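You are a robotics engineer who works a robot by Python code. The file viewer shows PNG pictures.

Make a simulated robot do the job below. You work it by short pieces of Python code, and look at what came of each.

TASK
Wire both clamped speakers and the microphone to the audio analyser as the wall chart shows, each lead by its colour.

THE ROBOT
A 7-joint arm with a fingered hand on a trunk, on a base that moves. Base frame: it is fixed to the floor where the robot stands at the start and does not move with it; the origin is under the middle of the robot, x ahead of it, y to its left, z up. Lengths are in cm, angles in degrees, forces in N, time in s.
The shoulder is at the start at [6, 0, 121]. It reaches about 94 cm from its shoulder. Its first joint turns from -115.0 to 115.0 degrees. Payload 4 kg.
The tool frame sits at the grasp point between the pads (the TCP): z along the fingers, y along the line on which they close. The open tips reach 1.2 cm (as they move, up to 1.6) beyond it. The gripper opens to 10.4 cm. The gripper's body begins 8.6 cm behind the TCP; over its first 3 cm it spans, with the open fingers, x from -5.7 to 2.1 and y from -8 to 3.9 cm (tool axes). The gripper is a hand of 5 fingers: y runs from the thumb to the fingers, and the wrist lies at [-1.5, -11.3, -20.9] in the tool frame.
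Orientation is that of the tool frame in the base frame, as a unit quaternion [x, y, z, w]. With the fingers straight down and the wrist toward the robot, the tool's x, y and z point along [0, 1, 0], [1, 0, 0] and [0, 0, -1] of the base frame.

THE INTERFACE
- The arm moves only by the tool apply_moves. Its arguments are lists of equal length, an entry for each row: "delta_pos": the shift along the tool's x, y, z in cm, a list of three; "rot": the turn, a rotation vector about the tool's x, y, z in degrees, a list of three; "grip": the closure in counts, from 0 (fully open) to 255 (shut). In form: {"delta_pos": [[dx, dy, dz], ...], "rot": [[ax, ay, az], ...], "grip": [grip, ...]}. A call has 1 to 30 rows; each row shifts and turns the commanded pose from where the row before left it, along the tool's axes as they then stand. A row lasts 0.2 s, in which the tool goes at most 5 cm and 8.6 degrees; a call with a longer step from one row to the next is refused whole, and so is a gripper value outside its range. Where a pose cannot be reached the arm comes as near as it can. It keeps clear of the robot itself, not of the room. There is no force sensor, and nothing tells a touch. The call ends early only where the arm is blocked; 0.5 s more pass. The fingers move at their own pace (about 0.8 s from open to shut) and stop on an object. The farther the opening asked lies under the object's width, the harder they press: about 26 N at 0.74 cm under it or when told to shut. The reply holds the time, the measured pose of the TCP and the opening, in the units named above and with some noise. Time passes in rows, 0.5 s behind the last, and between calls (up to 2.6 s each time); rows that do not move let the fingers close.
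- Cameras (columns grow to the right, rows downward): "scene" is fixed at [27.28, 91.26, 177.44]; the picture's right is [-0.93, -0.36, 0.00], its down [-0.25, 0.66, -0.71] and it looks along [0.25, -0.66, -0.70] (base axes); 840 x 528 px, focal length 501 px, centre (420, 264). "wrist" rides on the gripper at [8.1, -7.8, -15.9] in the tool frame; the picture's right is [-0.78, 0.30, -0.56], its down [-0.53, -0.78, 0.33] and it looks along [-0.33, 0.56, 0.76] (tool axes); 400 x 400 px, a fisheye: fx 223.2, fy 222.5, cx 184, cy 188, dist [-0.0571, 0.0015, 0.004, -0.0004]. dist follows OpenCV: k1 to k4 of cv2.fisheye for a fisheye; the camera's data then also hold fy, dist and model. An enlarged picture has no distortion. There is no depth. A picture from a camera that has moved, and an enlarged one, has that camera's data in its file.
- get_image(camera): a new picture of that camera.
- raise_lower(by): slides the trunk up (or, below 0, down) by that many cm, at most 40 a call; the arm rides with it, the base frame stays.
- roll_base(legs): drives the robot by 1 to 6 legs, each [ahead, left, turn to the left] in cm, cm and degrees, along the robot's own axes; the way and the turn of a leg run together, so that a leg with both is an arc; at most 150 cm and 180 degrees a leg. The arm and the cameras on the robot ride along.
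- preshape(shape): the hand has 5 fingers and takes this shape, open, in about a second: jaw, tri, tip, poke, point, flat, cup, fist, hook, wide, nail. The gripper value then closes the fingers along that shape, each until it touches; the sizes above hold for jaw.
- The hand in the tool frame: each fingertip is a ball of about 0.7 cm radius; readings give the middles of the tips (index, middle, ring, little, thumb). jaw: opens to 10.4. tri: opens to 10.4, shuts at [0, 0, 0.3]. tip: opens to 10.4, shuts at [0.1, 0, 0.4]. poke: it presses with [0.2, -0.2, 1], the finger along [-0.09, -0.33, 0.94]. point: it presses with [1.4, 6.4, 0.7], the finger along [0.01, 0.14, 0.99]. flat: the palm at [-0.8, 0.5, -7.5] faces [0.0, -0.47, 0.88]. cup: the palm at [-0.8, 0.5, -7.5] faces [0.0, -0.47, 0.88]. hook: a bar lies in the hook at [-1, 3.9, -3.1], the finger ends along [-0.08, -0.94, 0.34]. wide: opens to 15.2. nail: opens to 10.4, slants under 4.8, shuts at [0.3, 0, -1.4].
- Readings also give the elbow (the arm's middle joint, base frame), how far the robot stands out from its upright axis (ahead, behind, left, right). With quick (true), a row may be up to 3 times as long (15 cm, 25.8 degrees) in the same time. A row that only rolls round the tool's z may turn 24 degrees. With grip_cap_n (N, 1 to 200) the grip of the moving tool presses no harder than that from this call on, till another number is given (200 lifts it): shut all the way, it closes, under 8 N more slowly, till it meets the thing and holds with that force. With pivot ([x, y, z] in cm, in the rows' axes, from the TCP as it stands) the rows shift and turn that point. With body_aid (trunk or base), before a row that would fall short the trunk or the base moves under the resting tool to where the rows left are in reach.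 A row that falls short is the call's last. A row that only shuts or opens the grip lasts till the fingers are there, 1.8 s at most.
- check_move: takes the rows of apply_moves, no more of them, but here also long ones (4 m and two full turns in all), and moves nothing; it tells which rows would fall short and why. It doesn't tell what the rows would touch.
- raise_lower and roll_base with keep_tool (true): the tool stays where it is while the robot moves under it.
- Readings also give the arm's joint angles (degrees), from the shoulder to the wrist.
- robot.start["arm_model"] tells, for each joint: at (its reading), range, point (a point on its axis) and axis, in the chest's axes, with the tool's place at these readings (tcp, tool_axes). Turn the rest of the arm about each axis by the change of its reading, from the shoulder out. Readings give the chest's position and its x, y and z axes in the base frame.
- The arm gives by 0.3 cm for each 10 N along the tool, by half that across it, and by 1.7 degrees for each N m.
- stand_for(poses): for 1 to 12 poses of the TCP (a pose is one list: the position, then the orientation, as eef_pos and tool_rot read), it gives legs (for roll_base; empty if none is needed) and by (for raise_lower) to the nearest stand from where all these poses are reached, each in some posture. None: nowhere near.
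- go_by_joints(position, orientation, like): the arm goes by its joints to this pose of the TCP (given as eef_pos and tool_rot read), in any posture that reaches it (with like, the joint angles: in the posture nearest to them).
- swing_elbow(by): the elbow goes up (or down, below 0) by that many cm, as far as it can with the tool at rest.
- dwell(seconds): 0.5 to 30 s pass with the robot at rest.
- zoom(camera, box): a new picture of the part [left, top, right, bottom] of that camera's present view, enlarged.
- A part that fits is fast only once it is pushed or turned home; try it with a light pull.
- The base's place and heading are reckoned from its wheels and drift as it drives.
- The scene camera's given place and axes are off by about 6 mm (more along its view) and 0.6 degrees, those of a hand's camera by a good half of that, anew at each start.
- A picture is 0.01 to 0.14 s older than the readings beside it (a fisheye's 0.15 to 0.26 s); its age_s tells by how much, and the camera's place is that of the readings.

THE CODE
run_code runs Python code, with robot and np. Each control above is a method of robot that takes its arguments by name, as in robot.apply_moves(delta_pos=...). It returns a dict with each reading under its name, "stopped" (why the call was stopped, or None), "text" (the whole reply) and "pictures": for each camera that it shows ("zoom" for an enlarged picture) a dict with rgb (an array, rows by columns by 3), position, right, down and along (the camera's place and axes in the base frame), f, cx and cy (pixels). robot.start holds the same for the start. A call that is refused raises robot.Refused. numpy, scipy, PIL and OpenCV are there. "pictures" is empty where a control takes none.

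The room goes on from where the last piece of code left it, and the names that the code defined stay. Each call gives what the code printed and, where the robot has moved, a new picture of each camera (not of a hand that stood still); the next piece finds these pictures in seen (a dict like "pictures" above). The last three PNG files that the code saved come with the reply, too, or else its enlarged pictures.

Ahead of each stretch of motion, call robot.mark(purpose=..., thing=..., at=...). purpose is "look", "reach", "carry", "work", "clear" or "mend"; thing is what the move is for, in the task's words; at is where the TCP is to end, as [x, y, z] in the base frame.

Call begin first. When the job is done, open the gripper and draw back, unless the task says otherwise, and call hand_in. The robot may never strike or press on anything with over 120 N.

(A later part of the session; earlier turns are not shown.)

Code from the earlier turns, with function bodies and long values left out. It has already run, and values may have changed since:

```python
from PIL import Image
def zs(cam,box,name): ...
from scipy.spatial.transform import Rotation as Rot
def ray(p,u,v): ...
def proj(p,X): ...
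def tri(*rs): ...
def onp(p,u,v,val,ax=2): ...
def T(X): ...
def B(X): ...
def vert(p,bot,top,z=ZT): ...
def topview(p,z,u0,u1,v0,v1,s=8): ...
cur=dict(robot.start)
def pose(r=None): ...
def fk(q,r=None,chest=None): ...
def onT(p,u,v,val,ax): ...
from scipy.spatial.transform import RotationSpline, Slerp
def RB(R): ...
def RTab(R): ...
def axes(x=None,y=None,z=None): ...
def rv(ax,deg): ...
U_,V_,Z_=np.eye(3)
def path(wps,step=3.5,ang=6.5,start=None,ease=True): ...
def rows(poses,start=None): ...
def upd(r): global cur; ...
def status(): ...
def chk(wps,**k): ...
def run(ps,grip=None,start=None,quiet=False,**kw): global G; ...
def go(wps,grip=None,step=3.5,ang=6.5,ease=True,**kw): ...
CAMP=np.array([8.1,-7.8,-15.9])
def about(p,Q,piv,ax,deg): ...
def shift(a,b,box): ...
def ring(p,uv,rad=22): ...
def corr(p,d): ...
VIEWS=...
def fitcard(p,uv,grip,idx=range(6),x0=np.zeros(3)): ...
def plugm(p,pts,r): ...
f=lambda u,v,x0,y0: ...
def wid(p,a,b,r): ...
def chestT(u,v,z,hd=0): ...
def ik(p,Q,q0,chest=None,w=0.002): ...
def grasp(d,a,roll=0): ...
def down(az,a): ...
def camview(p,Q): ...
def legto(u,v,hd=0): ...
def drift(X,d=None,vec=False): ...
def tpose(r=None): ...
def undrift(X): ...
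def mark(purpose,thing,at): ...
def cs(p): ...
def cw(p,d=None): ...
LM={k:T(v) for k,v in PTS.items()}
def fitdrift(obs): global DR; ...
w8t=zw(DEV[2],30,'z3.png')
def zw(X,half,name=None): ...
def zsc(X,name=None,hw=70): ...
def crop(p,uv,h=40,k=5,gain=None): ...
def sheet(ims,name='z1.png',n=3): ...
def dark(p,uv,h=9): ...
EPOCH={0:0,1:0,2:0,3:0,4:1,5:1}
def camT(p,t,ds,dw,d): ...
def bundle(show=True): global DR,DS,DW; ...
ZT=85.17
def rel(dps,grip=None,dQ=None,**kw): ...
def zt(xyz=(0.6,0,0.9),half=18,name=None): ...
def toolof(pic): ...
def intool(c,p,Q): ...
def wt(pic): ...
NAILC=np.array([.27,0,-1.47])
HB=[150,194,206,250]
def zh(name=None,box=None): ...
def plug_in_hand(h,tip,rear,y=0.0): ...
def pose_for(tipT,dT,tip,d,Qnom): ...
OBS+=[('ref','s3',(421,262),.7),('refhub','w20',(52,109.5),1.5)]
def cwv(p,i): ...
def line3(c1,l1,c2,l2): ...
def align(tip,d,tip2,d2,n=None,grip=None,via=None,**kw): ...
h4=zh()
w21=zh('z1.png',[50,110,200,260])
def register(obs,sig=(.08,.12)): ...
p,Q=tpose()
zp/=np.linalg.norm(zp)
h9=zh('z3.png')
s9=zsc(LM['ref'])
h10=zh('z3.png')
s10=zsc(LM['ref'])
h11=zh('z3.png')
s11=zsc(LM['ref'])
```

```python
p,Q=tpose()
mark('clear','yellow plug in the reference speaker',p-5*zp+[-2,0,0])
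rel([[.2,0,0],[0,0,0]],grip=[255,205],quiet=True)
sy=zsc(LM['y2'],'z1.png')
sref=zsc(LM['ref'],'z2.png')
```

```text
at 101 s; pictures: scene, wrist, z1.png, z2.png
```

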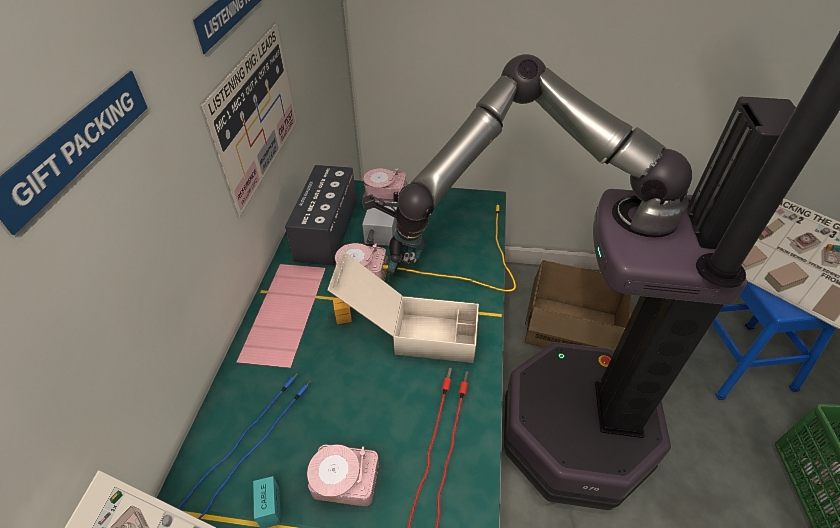

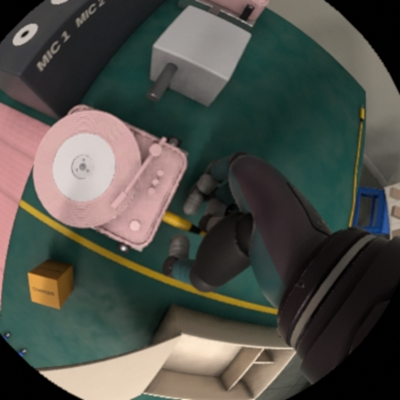

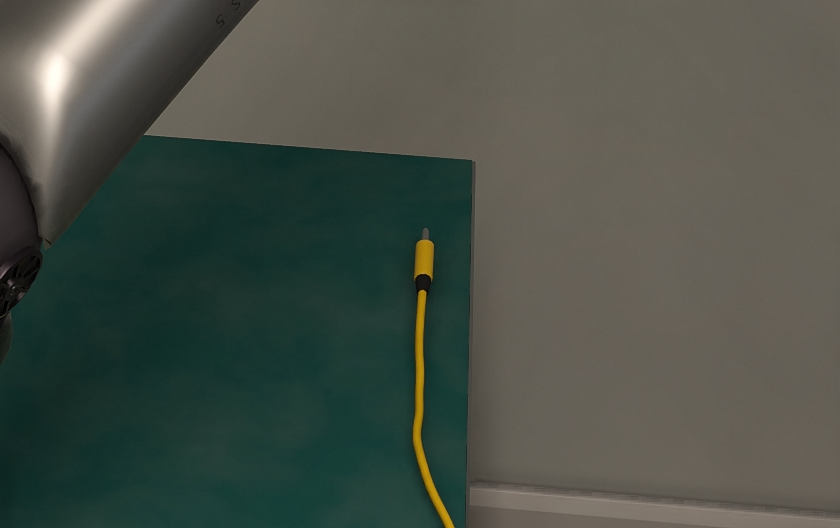

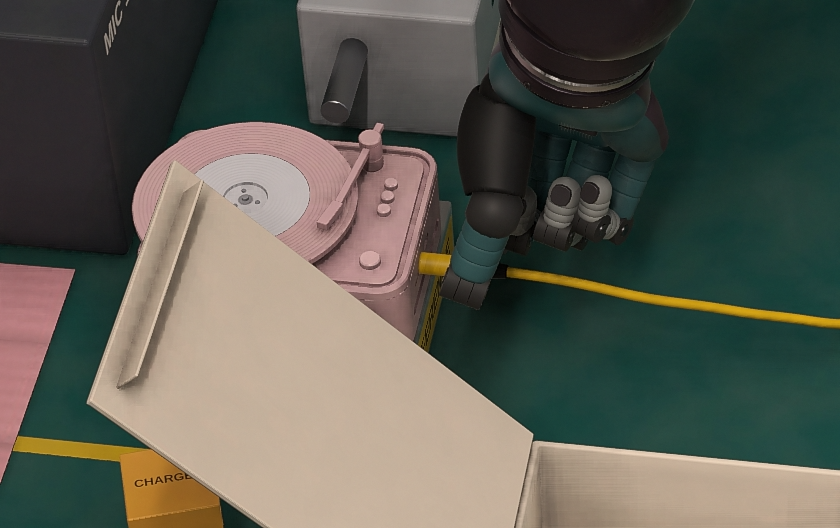

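```python
c=intool(cs(sref),*tpose())
print(proj(c,np.array(cur['fingertips'])))
Image.fromarray(crop(sref,(560,220),90,5)).save('z1.png')
for n,uv,y in [('littlePIP low',(612,247),2.0),('littlePIP back',(631,235),2.0),('littleDIP',(598,232),0.2),('ringDIP low',(560,249),.4),('ringDIP back',(571,246),.4),('ringPIP',(582,247),2.8)]:
    X=onp(c,*uv,y,1); print(n,X,[round(float((X[0]-.1)*np.sin(np.radians(a))-(X[2]+.67)*np.cos(np.radians(a))),2) for a in (20,25,30)])
print(onp(cs(sy),425.5,228,85.62),onp(cs(sy),423,291,85.62),LM['y2tip'])
```

```text
[[482.03 254.62]
 [518.61 205.91]
 [566.55 196.93]
 [597.83 192.61]
 [469.14 274.99]]
littlePIP low [-4.82  2.   -3.44] [0.92, 0.43, -0.06]
littlePIP back [-5.41  2.   -4.2 ] [1.43, 0.87, 0.3]
littleDIP [-4.16  0.2  -4.45] [2.1, 1.63, 1.15]
ringDIP low [-2.89  0.4  -3.17] [1.33, 1.0, 0.67]
ringDIP back [-3.28  0.4  -3.45] [1.45, 1.09, 0.71]
ringPIP [-3.61  2.8  -2.75] [0.69, 0.32, -0.05]
[ 39.57 -35.44  85.62] [ 39.57 -30.52  85.62] [ 39.72 -35.41  85.6 ]
at 101 s; pictures: z1.png
```

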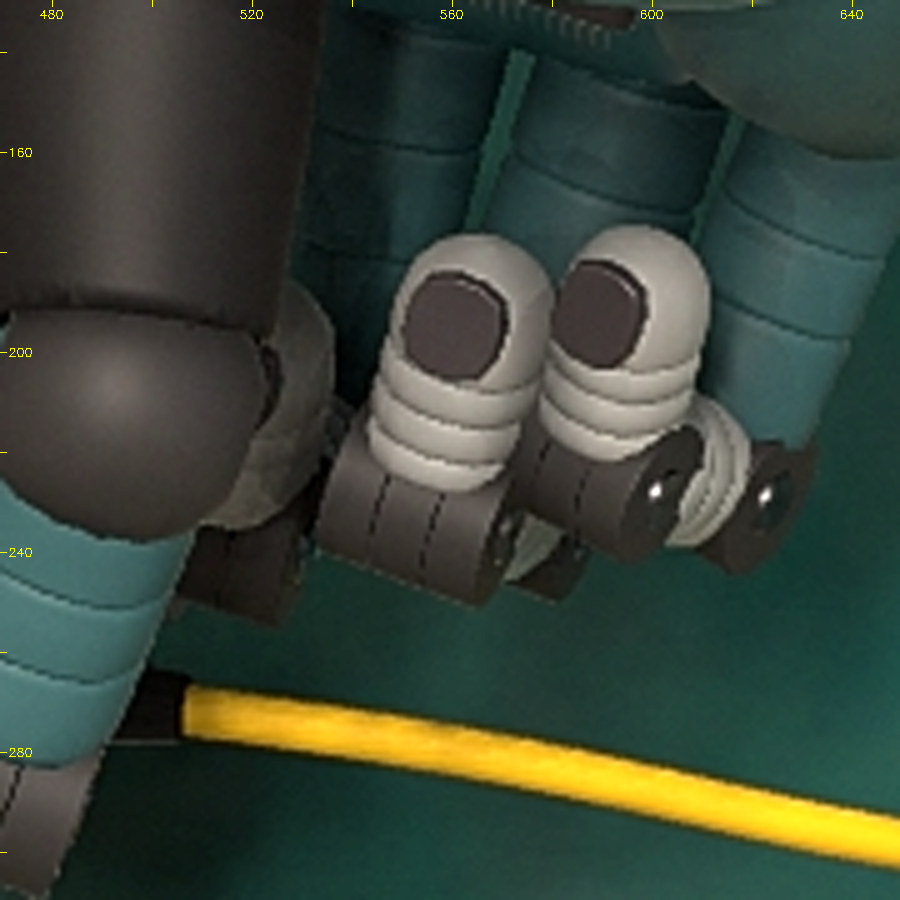

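```python
p,Q=tpose()
A=25; Qp=grasp(-V_,A)
gpt=np.array([39.65,-32.78+.35,ZT+.95])
pp=gpt-Qp.apply(NAILC)
mark('reach','yellow lead, second plug',pp)
wps=[(p-3.5*zp+[-.8,0,0],Q),(np.array([54,-16,95.]),grasp(rv(Z_,-35).apply(U_),18,12)),(pp+[.5,0,5],Qp),(pp+[0,0,1.2],Qp)]
ps=path(wps,step=3,ang=6.5)
run(ps,grip=[205]*4+[213]*(len(ps)-4),grip_cap_n=5)
h12=zh('z1.png',[140,190,210,260]); s12=zsc(LM['ref'],'z2.png')
c=cw(h12); p,Q=tpose(); FT=Q.apply(cur['fingertips'])+p
print(FT[[0,4]], proj(c,FT[[0,4]]),proj(c,np.array([LM['y2tip'],LM['y2']])))
```

```text
t 105.7 stop None TCP(bench) [ 39.82 -32.9   85.93] x [ 0.   -0.9   0.43] z [-0.   -0.43 -0.9 ] open 1.63 
 q [43.0, 64.0, 32.2, 96.2, 119.0, -80.0, 31.4] elbow [ 31.35 -29.53 132.37] chest [  3.29  -7.54 117.1 ] base [4.77, -7.08, 11.3]
 err [ 0.17 -0.09  0.06] 0.29
[[ 38.24 -32.66  87.18]
 [ 41.36 -32.44  87.38]] [[286.43 106.53]
 [243.04 282.57]] [[ 88.37 165.25]
 [238.52 220.82]]
at 106 s; pictures: scene, wrist, z1.png, z2.png
```

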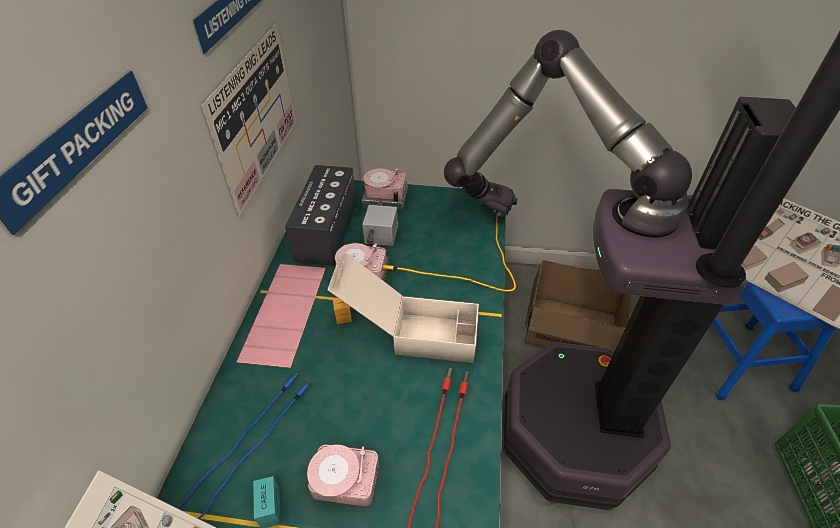

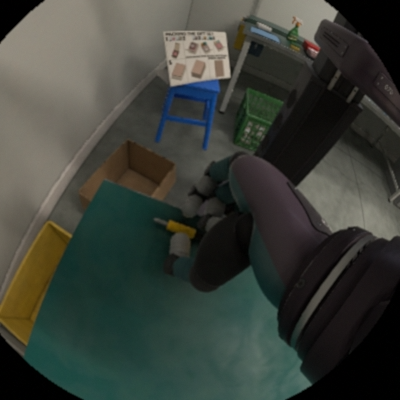

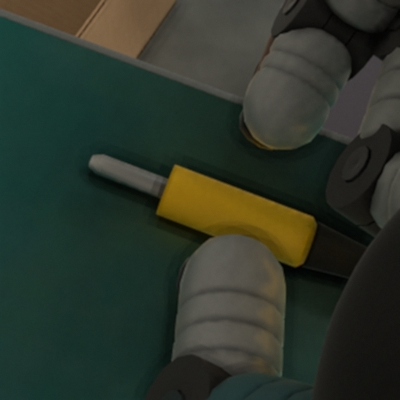

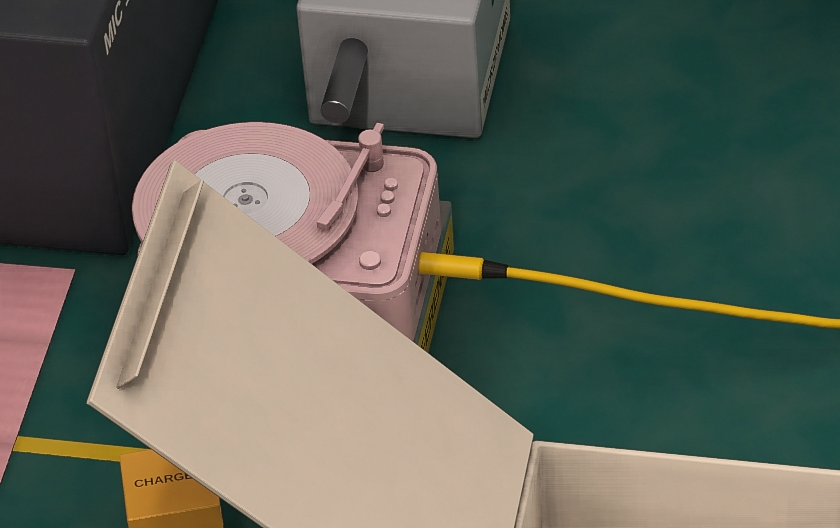

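```python
mark('reach','yellow lead, second plug',pp)
rel([[-.04,0,-.55],[-.04,0,-.55],[0,0,-.32]])
h13=zh('z1.png'); print(cur['fingertips'])
rel([[0,0,0]],grip=255,grip_cap_n=6,quiet=True)
print(cur['fingertips'],cur['opening'])
h14=zh('z2.png')
mark('carry','yellow lead to OUT B',pp+[0,0,2.5])
rel([[0,0,.4],[0,0,.8],[0,0,.8],[0,0,.6]],grip_cap_n=9)
print(cur['fingertips'])
h15=zh('z3.png')
```

```text
t 106.7 stop None TCP(bench) [ 39.77 -32.93  84.47] x [ 0.   -0.9   0.43] z [-0.   -0.43 -0.9 ] open 1.63 
 q [42.5, 65.8, 31.4, 95.5, 118.2, -79.0, 32.2] elbow [ 31.96 -29.5  131.4 ] chest [  3.29  -7.54 117.1 ] base [4.77, -7.08, 11.3]
 err [ 0.03 -0.03 -0.04] 0.0
[[0.32, 1.58, -1.23], [-0.81, -0.39, -4.73], [-2.45, -0.67, -5.48], [-3.57, -0.76, -6.14], [0.21, -1.54, -1.51]]
[[0.41, 0.93, -1.45], [-0.86, -0.37, -4.8], [-2.47, -0.69, -5.55], [-3.63, -0.81, -6.26], [0.34, -1.0, -1.52]] 0.52
t 109.3 stop None TCP(bench) [ 39.65 -32.87  87.11] x [ 0.   -0.91  0.42] z [-0.   -0.42 -0.91] open 0.38 
 q [43.3, 62.3, 32.7, 97.0, 119.8, -80.5, 30.9] elbow [ 30.98 -29.47 133.21] chest [  3.28  -7.53 117.1 ] base [4.77, -7.08, 11.3]
 err [-0.13  0.05  0.03] 0.0
[[0.41, 0.96, -1.26], [-0.94, -0.21, -5.75], [-2.5, -0.4, -6.53], [-3.66, -0.53, -6.97], [0.34, -1.0, -1.52]]
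at 109 s; pictures: scene, wrist, z1.png, z2.png, z3.png
```

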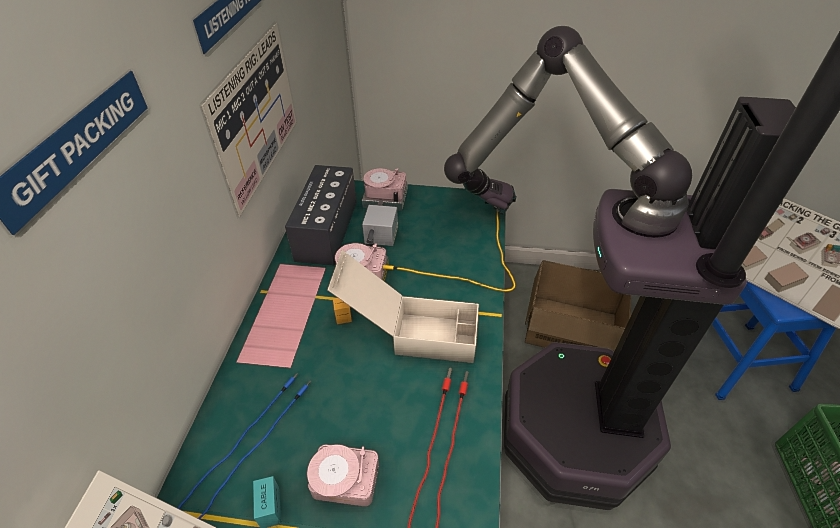

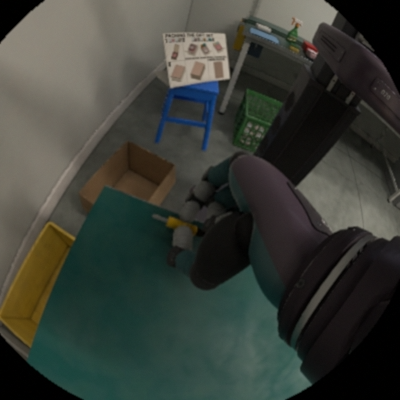

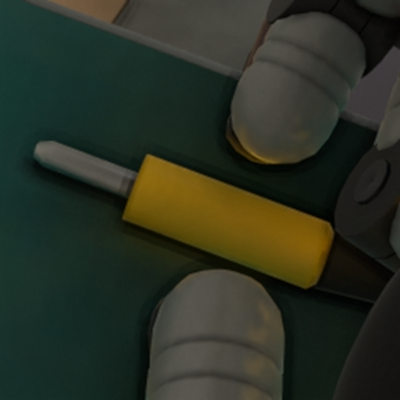

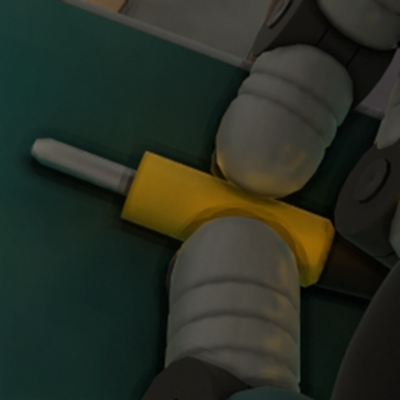

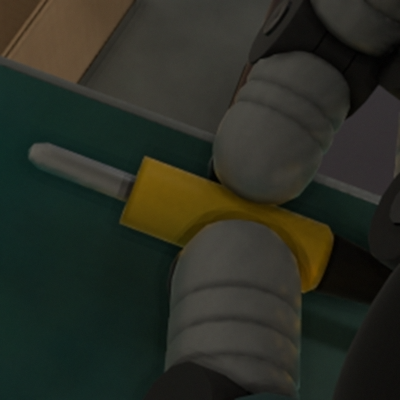

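```python
p,Q=tpose()
pm=np.array([60,-24,105.]); Qm=rv(V_,15)*grasp(rv(Z_,-12).apply(U_),25,18)
wps=[(p+[2,0,5],rv(Z_,10)*Q),(pm,Qm)]
mark('carry','yellow lead to OUT B',pm)
go(wps,step=2.8,ang=6.5,grip_cap_n=16)
h16=zh('z1.png'); p,Q=tpose(); s16=zsc(p,'z2.png'); print(cur['fingertips'])
tipT,dT,L=plug_in_hand(h15,(28,151),(318,259),0.0); print(tipT,dT,L,np.degrees(np.arctan2(dT[2],dT[0])))
q=proj(cs(s16),p+Q.apply(tipT)); print(q)
sheet([crop(s16,q+[30,0],60,5),crop(h16,(110,170),120,2.5)],'z3.png',2)
```

```text
t 112.8 stop None TCP(bench) [ 60.14 -24.02 105.07] x [ 0.93 -0.32  0.16] z [ 0.23  0.18 -0.96] open 0.22 
 q [46.9, 47.1, 57.2, 88.5, 113.9, -75.4, -44.0] elbow [ 26.28 -27.14 140.89] chest [  3.3   -7.51 117.12] base [4.78, -7.08, 11.3]
 err [ 0.14 -0.02  0.07] 0.15
[[0.41, 0.96, -1.26], [-0.94, -0.21, -5.75], [-2.51, -0.42, -6.6], [-3.65, -0.47, -7.15], [0.23, -0.91, -1.43]]
[2.67 0.   0.4 ] [0.91 0.   0.42] 3.9586149264648234 24.549519200537045
[359.9  248.25]
at 113 s; pictures: scene, wrist, z1.png, z2.png, z3.png
```

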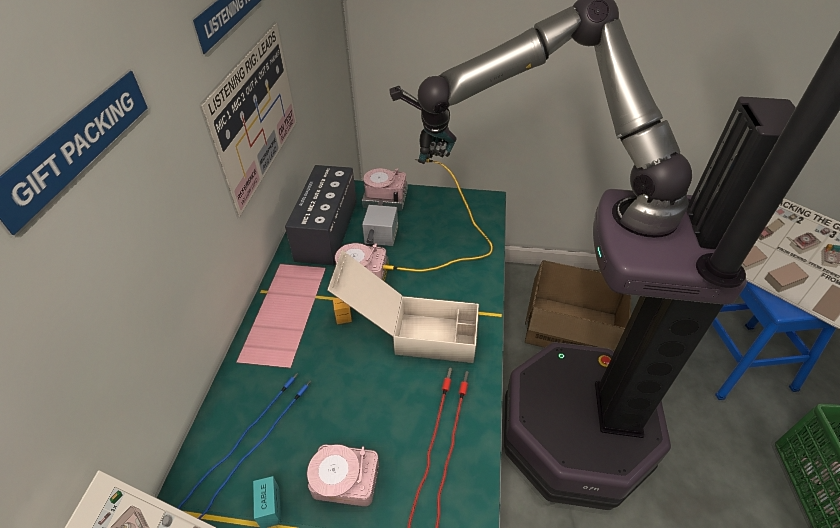

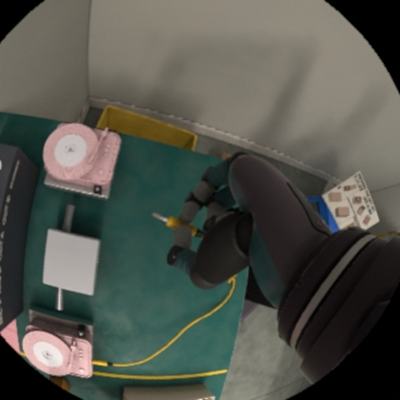

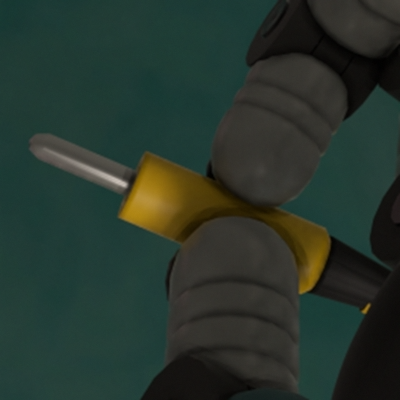

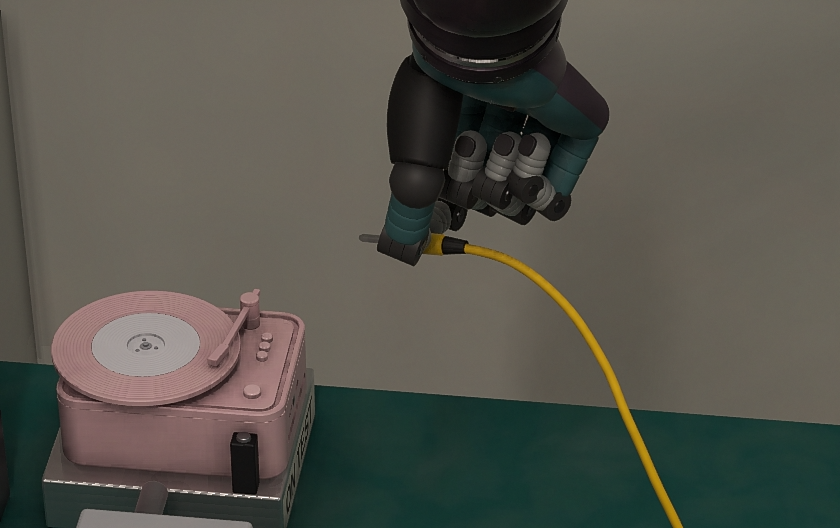

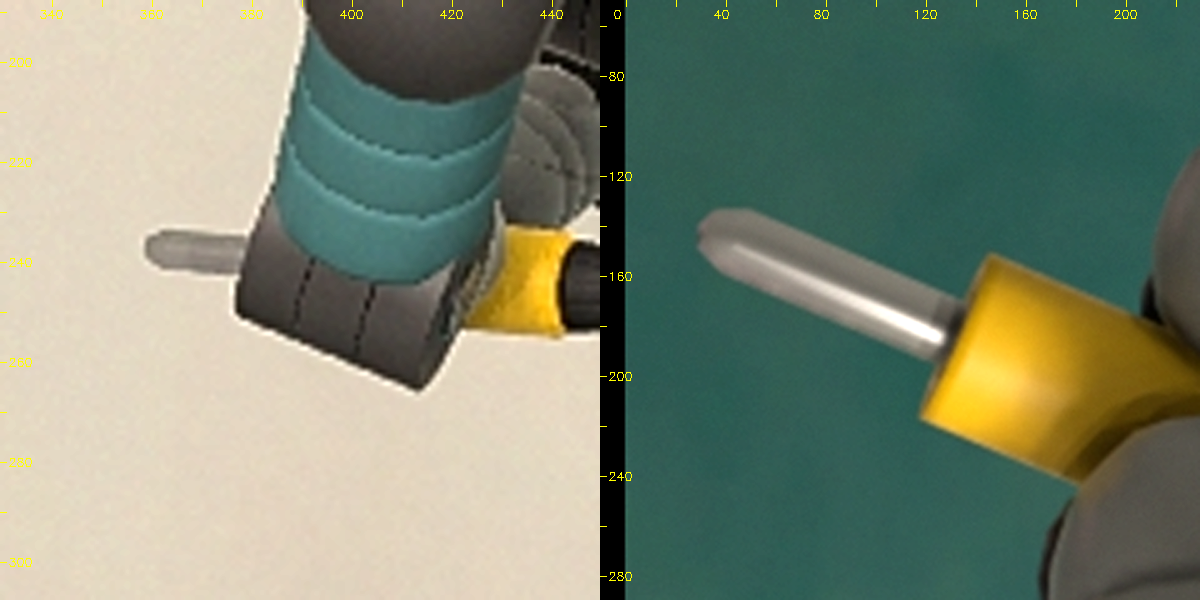

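```python
w22=zh('z1.png',[40,115,130,205]); w23=zh('z2.png',[15,305,105,395])
sheet([crop(s16,(258,360),45,5),crop(w8t,(290,170),45,5),crop(w8t,(190,110),45,5)],'z3.png')
```

```text
at 113 s; pictures: z1.png, z2.png, z3.png
```

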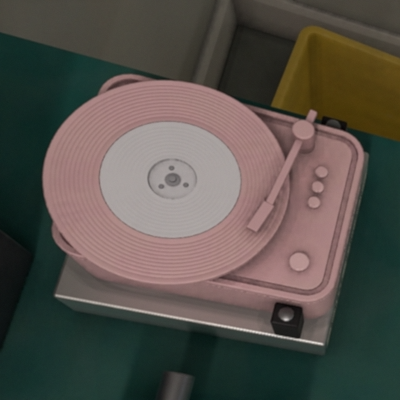

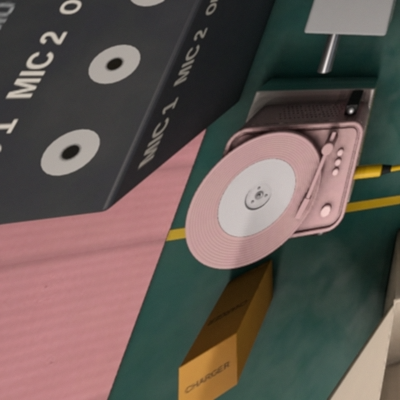

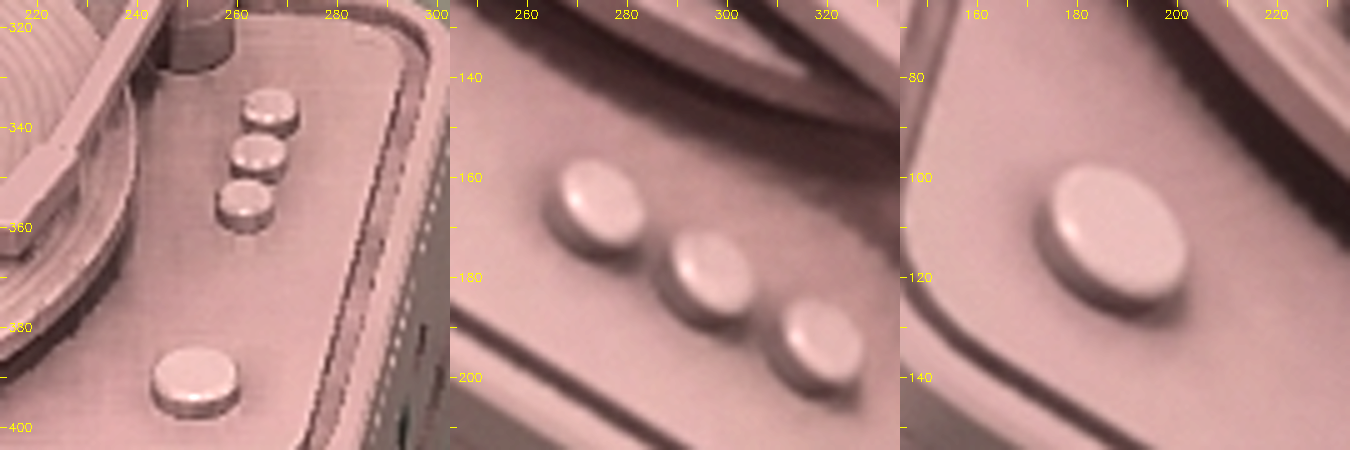

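```python
VIEWS.update({'w22':(w22,'w',8),'w23':(w23,'w',8),'s16':(s16,'s',None),'w21':(w21,'w',9)}); EPOCH[8]=1; EPOCH[9]=1
for n,a,b_,c_ in [('tB',(251.7,389.3),(188.3,110.8),(299,261.5)),('tb1',(261.5,354.5),(275,164.5),(314,202.5)),('tb2',(264.3,345.2),(297,178.7),(317.7,187)),('tb3',(266.7,335.8),(319,192.7),(321,172))]:
    OBS+=[(n,'s16',a,.6),(n,'w8t',b_,.8),(n,'w22',c_,.7)]
OBS+=[('testhub','w22',(172,180),1.5),('k0','w23',dark(w23,(70,152),12),.7),('k1','w23',dark(w23,(114,64),12),.7),('rB','w23',(326,210),1),
  ('rB','w21',(222.5,289.5),.8),('rb1','w21',(260,214.5),.8),('rb2','w21',(269.5,194.5),.8),('rb3','w21',(279,175),.8)]
dv=bundle(False); print(dv[5:],{k:LM[k].round(2) for k in('ref','mic','test','k1','k2','k3','tB','rB')})
def cam2tool(c,pic): 
    """express the registered camera c and bench points in the hand's frame (as fixed to the camera)"""
    t=wt(pic); Mc=np.stack([c['right'],c['down'],c['along']],1); Mt=np.stack([t['right'],t['down'],t['along']],1)
    Q=Rot.from_matrix(Mc@Mt.T); return c['position']-Q.apply(t['position']),Q
c=cwv(h16,8)
tip,d,e=line3(c,[(29,143),(317,262)],cs(s16),[(358.5,237),(442,244)])
p,Q=cam2tool(c,h16); print(p,tpose()[0],e)
tipT,dT=Q.inv().apply(tip-p),Q.inv().apply(d); print('in tool',tipT,dT)
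print(plug_in_hand(h16,(29,143),(317,262),0.0), 'rear',Q.inv().apply(tri(ray(c,317,262),ray(cs(s16),442,244))[0]-p))
print(proj(cs(s16),p+Q.apply(cur['fingertips'])))
```

```text
cost 19.4 scene [-0.09  0.08 -1.67 -0.47  0.31  0.43] wrist [ 0.3  -0.31 -0.58 -0.2  -0.05  0.1 ] drift [-0.58 -0.06  0.71]
big []
[[ 0.04 -0.02 -0.03  0.02  0.06  0.04]
 [-0.    0.03 -0.01 -0.03 -0.    0.  ]
 [-0.14 -0.   -0.02  0.   -0.05 -0.01]
 [ 0.04 -0.04 -0.02  0.11  0.03 -0.01]
 [ 0.07  0.01  0.02 -0.01  0.05 -0.  ]] {'ref': array([67.31, -0.13, 90.63]), 'mic': array([ 67.31, -17.55,  90.08]), 'test': array([ 67.36, -33.1 ,  90.63]), 'k1': array([ 84.39, -12.53,  97.57]), 'k2': array([ 84.39, -17.53,  97.57]), 'k3': array([ 84.4 , -22.54,  97.56]), 'tB': array([ 69.06, -31.47,  92.29]), 'rB': array([69.02,  1.49, 92.27])}
[ 60.13 -24.27 104.98] [ 60.16 -24.07 105.07] [0.05, 0.05]
in tool [ 2.89 -0.11 -0.12] [ 0.95 -0.01  0.32]
(array([2.79, 0.  , 0.03]), array([0.94, 0.  , 0.33]), np.float64(3.9716405980412524)) rear [-0.82 -0.11 -1.4 ]
[[426.92 227.74]
 [472.42 151.43]
 [509.7  148.41]
 [537.57 147.  ]
 [414.77 238.63]]
at 113 s; pictures: none, as the robot has not moved
```

```python
tipT=np.array([2.85,-.05,-.05]); dT=np.array([.945,0,.327]); dT/=np.linalg.norm(dT)
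AZ=-20
pH,QH=pose_for(tipT,dT,LM['k3']+[0,0,3.0],-Z_,down(AZ,19))
p,Q=tpose()
Qmid=Slerp([0,1],Rot.concatenate([Q,QH]))(.5)
wps=[(np.array([75,-23.5,107.]),Qmid),(pH,QH)]
r=chk(wps)
print('cam',pH+QH.apply(CAMP),'wrist',pH+QH.apply([-1.5,-11.3,-20.9]))
mark('carry','yellow lead to OUT B',pH)
go(wps,step=2.5,ang=6)
h17=zh('z1.png'); s17=zsc(LM['k3']+[-4,0,4],'z2.png'); print(cur['fingertips'])
w24=zw(LM['k2'],100,'z3.png')
```

```text
29 every row is in reach
fingertips at the last pose, as now bent (base frame): [[87.4, -3.2, 103.4], [83.4, -3.8, 106.1], [83.2, -4.0, 107.9], [83.1, -4.1, 109.1], [87.0, -5.0, 103.5]]
cam [ 66.06 -24.11 100.79] wrist [ 63.37 -26.85 111.49]
t 119.7 stop None TCP(bench) [ 85.35 -22.84 103.27] x [-0.31  0.12 -0.94] z [ 0.89 -0.32 -0.33] open 0.18 
 q [52.0, 88.0, 77.4, 68.1, 141.7, -5.8, 55.8] elbow [ 29.8  -35.85 118.14] chest [  3.27  -7.53 117.09] base [4.77, -7.08, 11.3]
 err [ 0.01 -0.01  0.03] 0.26
[[0.49, 0.8, -1.33], [-0.94, -0.21, -5.75], [-2.51, -0.42, -6.6], [-3.65, -0.47, -7.15], [0.35, -0.93, -1.49]]
at 120 s; pictures: scene, wrist, z1.png, z2.png, z3.png
```

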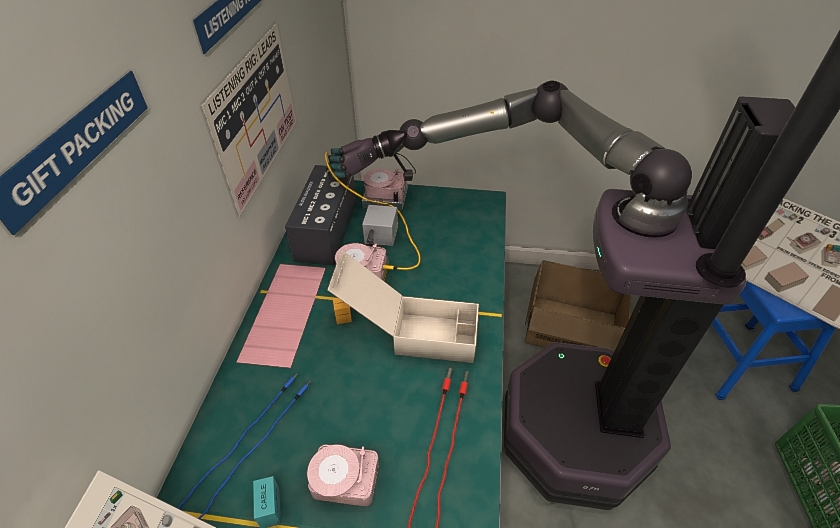

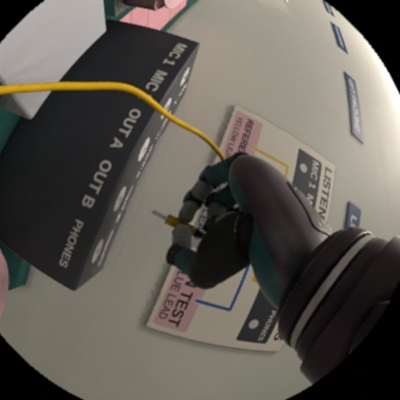

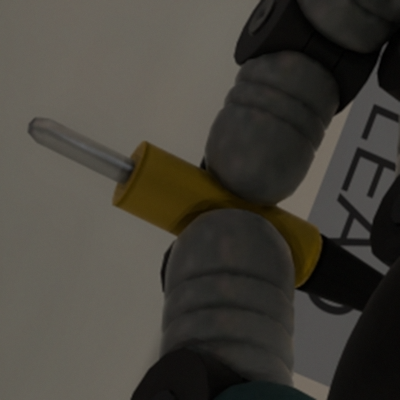

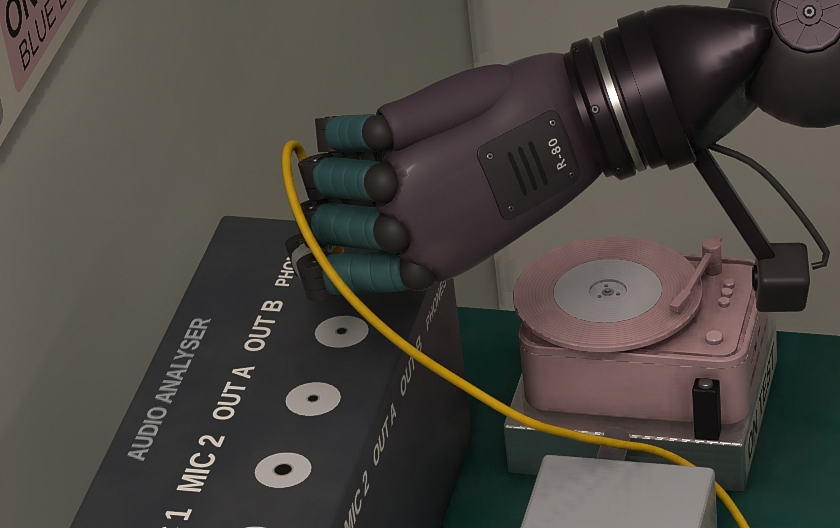

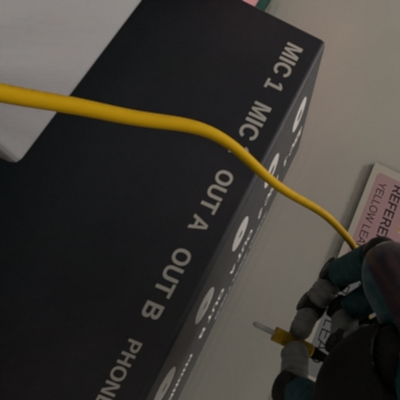

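```python
def zavg(box,n=4,cam='wrist'):
    ps=[robot.zoom(camera=cam,box=box)['pictures']['zoom'] for i in range(n)]
    a=np.mean([p['rgb'].astype(np.float32) for p in ps],0); a=np.clip(a*245/np.percentile(a,99.7),0,255)
    return {**ps[0],'rgb':a.astype(np.uint8)}
h18=zavg(HB); w25=zavg([90,150,170,270]); w26=zavg([130,55,210,175])
print({k:v for k,v in w25.items() if k!='rgb'})
c=cw(w25); print(proj(c,np.array([LM['k%d'%i] for i in range(5)])),proj(cw(w26),np.array([LM['k%d'%i] for i in range(5)])))
Image.fromarray(np.hstack([crop(h18,(200,200),200,2),crop(w25,(200,200),200,2)])).save('z1.png')
Image.fromarray(crop(w26,(200,200),200,2)).save('z2.png')
```

```text
{'position': array([ 69.94,  -9.7 , 100.78]), 'right': array([-0.23,  0.33,  0.92]), 'down': array([ 0.38, -0.84,  0.4 ]), 'along': array([0.9 , 0.44, 0.07]), 'f': 657.2, 'cx': 379.0, 'cy': 122.3, 'age_s': 0.203}
[[ 378.   -242.18]
 [ 320.67 -122.84]
 [ 256.56   10.57]
 [ 184.25  160.96]
 [ 102.2   331.5 ]] [[245.58 100.13]
 [192.9  209.8 ]
 [133.97 332.41]
 [ 67.52 470.63]
 [ -7.9  627.37]]
at 120 s; pictures: z1.png, z2.png
```

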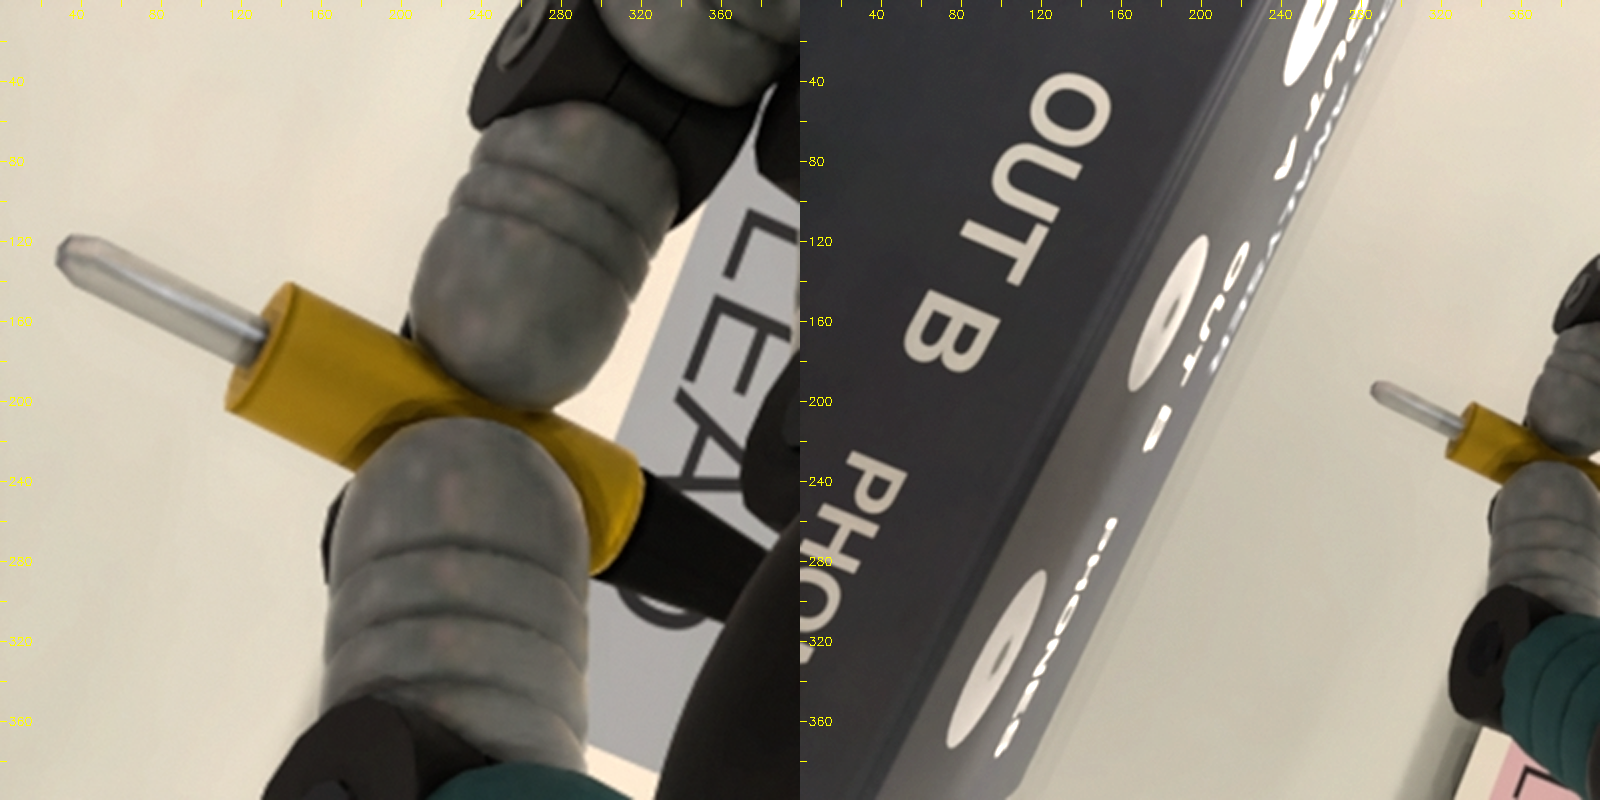

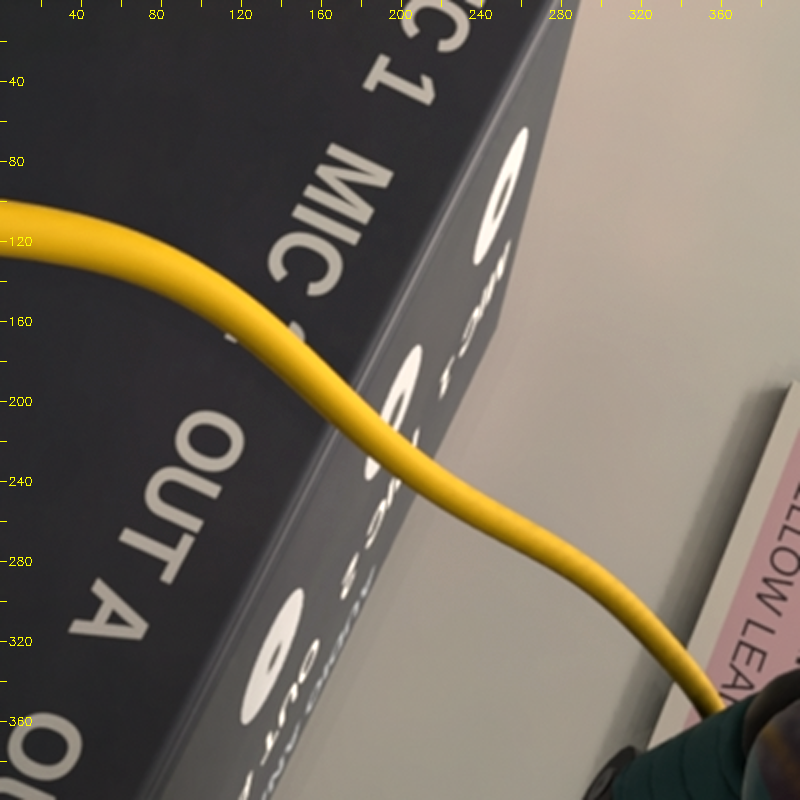

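```python
cv_=register([(w25,'k3',(185.3,157),.7),(w25,'k4',(100,329),.7),(w26,'k0',(251,97.5),.7),(w26,'k2',(137,328.3),.7)],sig=(.12,.15))
def plug2(h,tip,rear,yt,yr):
    c=wt(h); a=onp(c,*tip,yt,1); b=onp(c,*rear,yr,1); d=(a-b)/np.linalg.norm(a-b); return a,d,np.linalg.norm(a-b)
print(plug2(h16,(30.5,143.5),(315.5,261),-.09,-.05))
for yt in(-.2,-.09,0.02):
    tipT,dT,L=plug2(h18,(31,126),(307.5,257),yt,-.05); p,Q=cam2tool(cv_(h18),h18)
    print(yt,tipT,dT,round(L,2),round(np.degrees(np.arctan2(dT[2],dT[0])),1),'tip-socket',p+Q.apply(tipT)-LM['k3'],Q.apply(dT))
print(p,tpose()[0])
sheet([crop(s17,(330,260),50,8)],'z1.png',1)
tipT,dT,L=plug2(h18,(31,126),(307.5,257),-.09,-.05)
print(proj(cs(s17),np.array([p+Q.apply(tipT-k*dT) for k in(0,1.4,3.9,4.9)])))
```

```text
reg [-0.07  0.12  0.16  0.16 -0.03 -0.44] res [-0.2  0.6  1.4 -0.4 -0.9 -1.  -0.8  0.8]
(array([ 2.83, -0.09, -0.17]), array([ 0.95, -0.01,  0.31]), np.float64(3.900968157118992))
-0.2 [ 3.13 -0.2  -0.84] [ 0.99 -0.04  0.14] 3.93 7.9 tip-socket [-0.94  0.09  3.04] [-0.19  0.02 -0.98]
-0.09 [ 3.06 -0.09 -0.61] [ 0.98 -0.01  0.2 ] 3.89 11.4 tip-socket [-0.68  0.11  3.04] [-0.13  0.03 -0.99]
0.02 [ 2.99  0.02 -0.38] [0.97 0.02 0.26] 3.87 14.9 tip-socket [-0.42  0.14  3.03] [-0.06  0.03 -1.  ]
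[ 85.22 -22.84 103.31] [ 85.35 -22.84 103.27]
[[347.29 277.72]
 [339.82 250.7 ]
 [326.22 201.49]
 [320.68 181.45]]
at 120 s; pictures: z1.png
```

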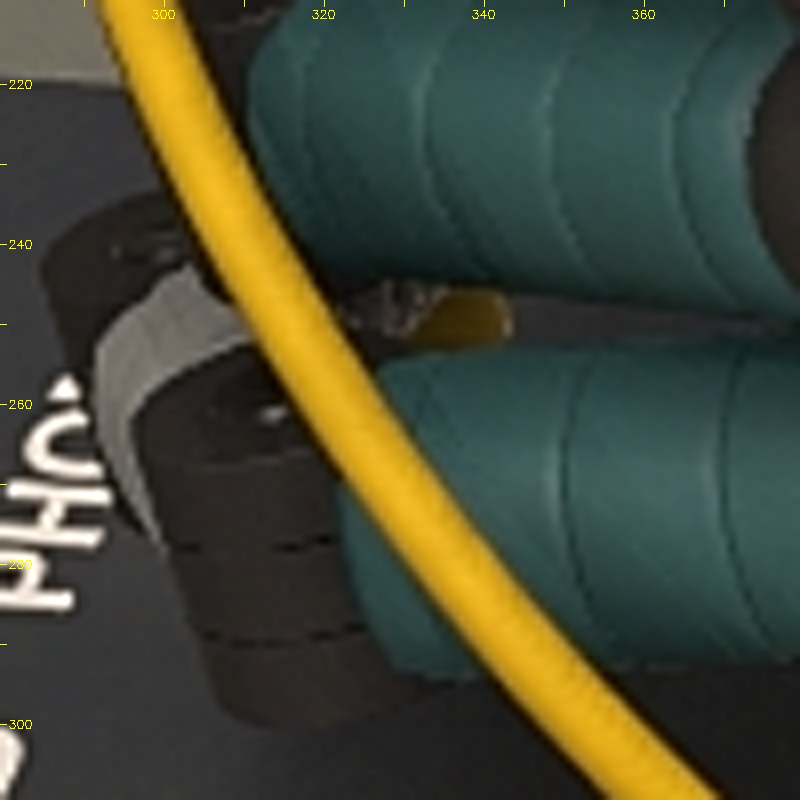

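```python
print([ (proj(cs(s17),LM['k%d'%i]).round(1).tolist()) for i in (1,2,3)],dark(s17,(283,469),10),dark(s17,(313,398),8),dark(s17,(341,331),8))
h18z=zavg([155,203,189,237],6); print(h18z['f'],h18['f'])
sheet([crop(h16,(130,180),50,6),crop(h18,(130,175),50,6),crop(h4,(155,185),50,6),crop(h16,(310,260),50,6),crop(h18,(305,258),50,6),crop(h4,(330,268),50,6)],'z1.png')
print(proj(cs(s17),p+Q.apply([[0.4,2.4,-1.8],[0.8,4.4,-3.0],[1.3,3.0,-6.8]])))
```

```text
[[282.7, 469.8], [312.8, 398.6], [341.3, 331.1]] [282.53 469.07] [312.55 397.97] [341.15 330.5 ]
1492.2 1492.2
[[311.83 254.08]
 [309.77 286.33]
 [400.32 278.11]]
at 120 s; pictures: z1.png
```

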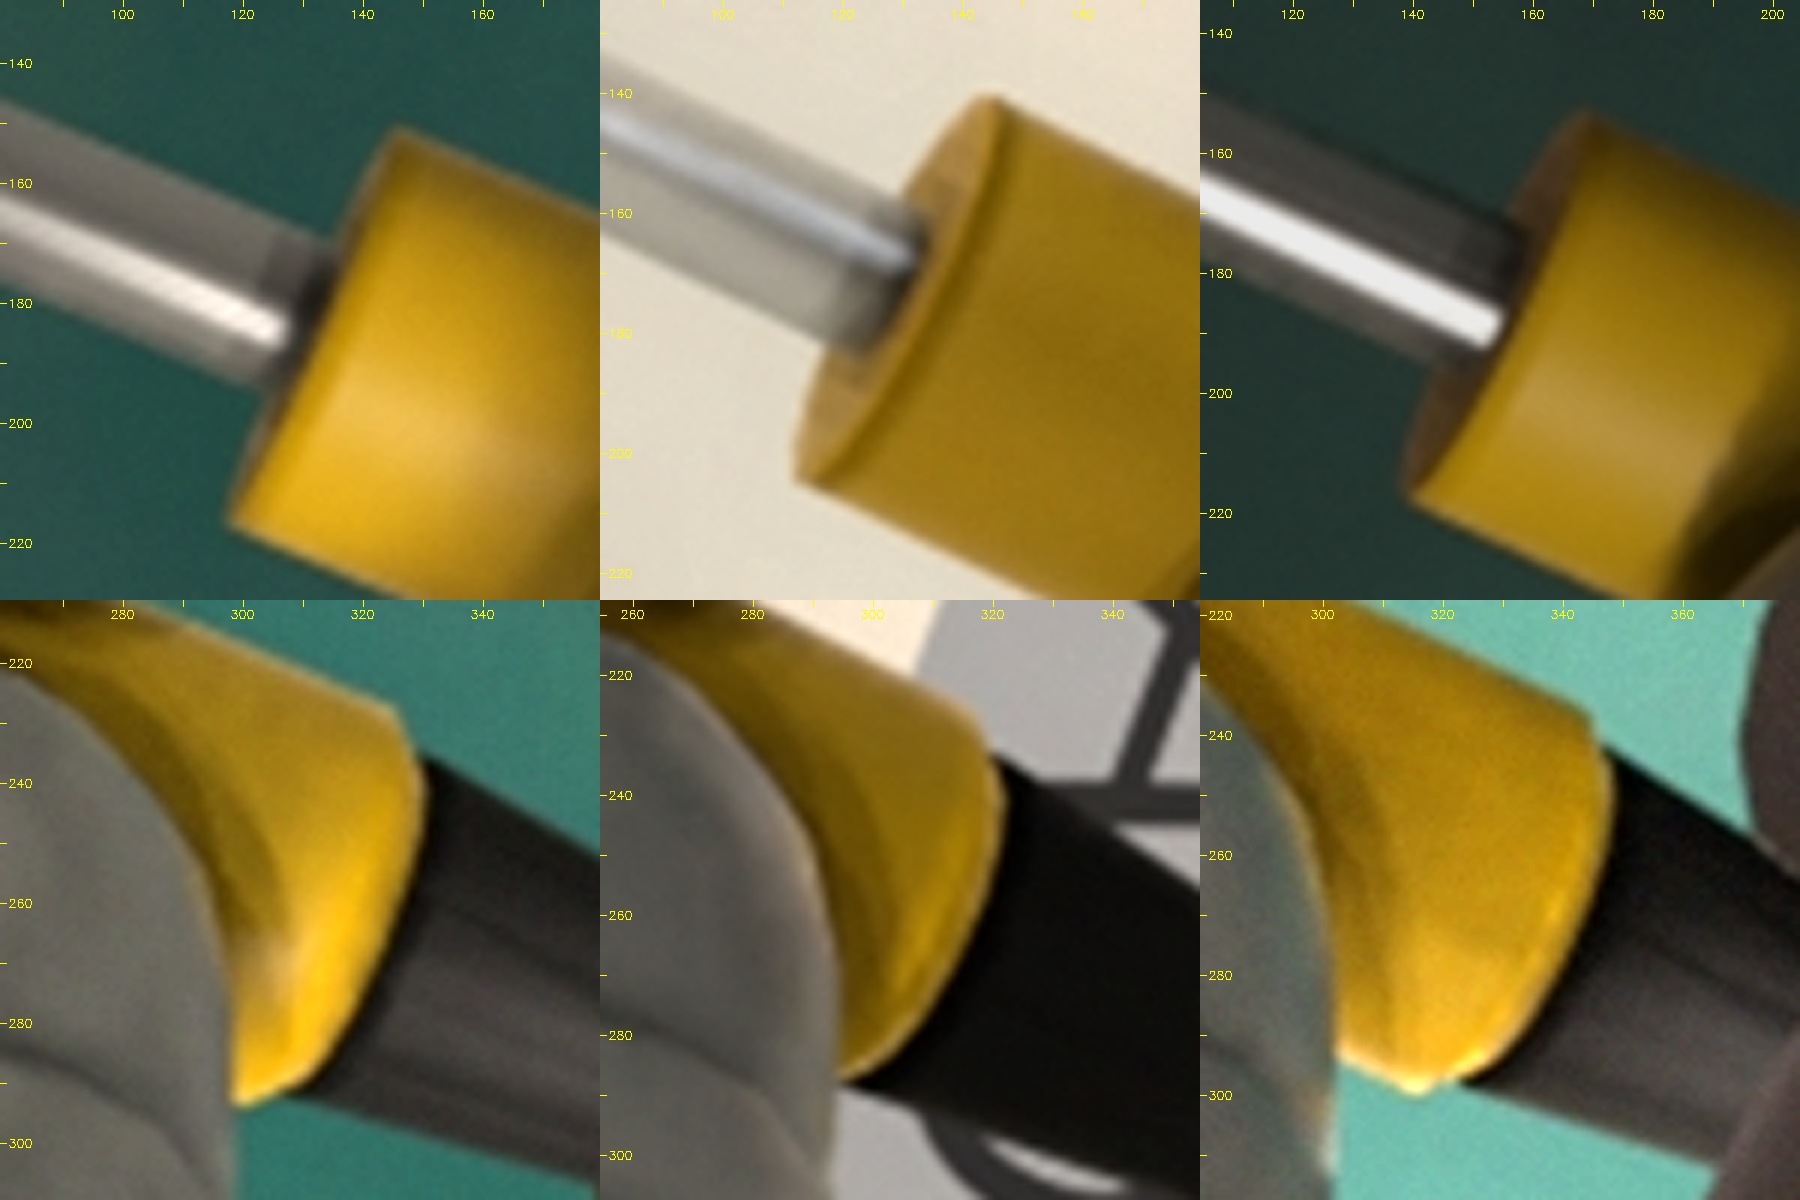

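```python
tip=p+Q.apply(tipT)+[.27,0,0]; d=Q.apply(dT); print(tip-LM['k3'],d)
mark('carry','yellow lead to OUT B',p+LM['k3']+[0,0,.7]-tip)
align(tip,d,LM['k3']+[0,0,.7],-Z_,n=5)
h19=zavg(HB); w27=zavg([100,150,190,270]); s18=zavg([278,162,418,250],3,'scene')
print(shift(h18,h19,(20,100,180,220)))
p1,Q1=tpose(); print(proj(cs(s18),np.array([p1+Q1.apply(tipT-k*dT) for k in(0,1.4,3.9,4.9)])),proj(cs(s18),LM['k3']))
Image.fromarray(np.hstack([crop(h19,(200,200),200,2),crop(w27,(200,200),200,2)])).save('z1.png')
sheet([crop(s18,proj(cs(s18),LM['k3'])+[0,-40],70,6)],'z2.png',1)
```

```text
[-0.41  0.11  3.04] [-0.13  0.03 -0.99]
t 121.1 stop None TCP(bench) [ 85.27 -22.85 101.17] x [-0.18  0.08 -0.98] z [ 0.92 -0.33 -0.2 ] open 0.18 
 q [53.6, 100.9, 87.7, 68.4, 133.6, -4.1, 44.5] elbow [ 28.91 -35.62 110.08] chest [  3.26  -7.55 117.09] base [4.78, -7.08, 11.3]
 err [-0.14  0.02  0.08] 0.34
(np.int64(0), np.int64(0), np.float32(0.98294526))
[[345.02 121.06]
 [341.25  95.13]
 [334.36  47.86]
 [331.56  28.59]] [341.32 133.07]
at 121 s; pictures: scene, wrist, z1.png, z2.png
```

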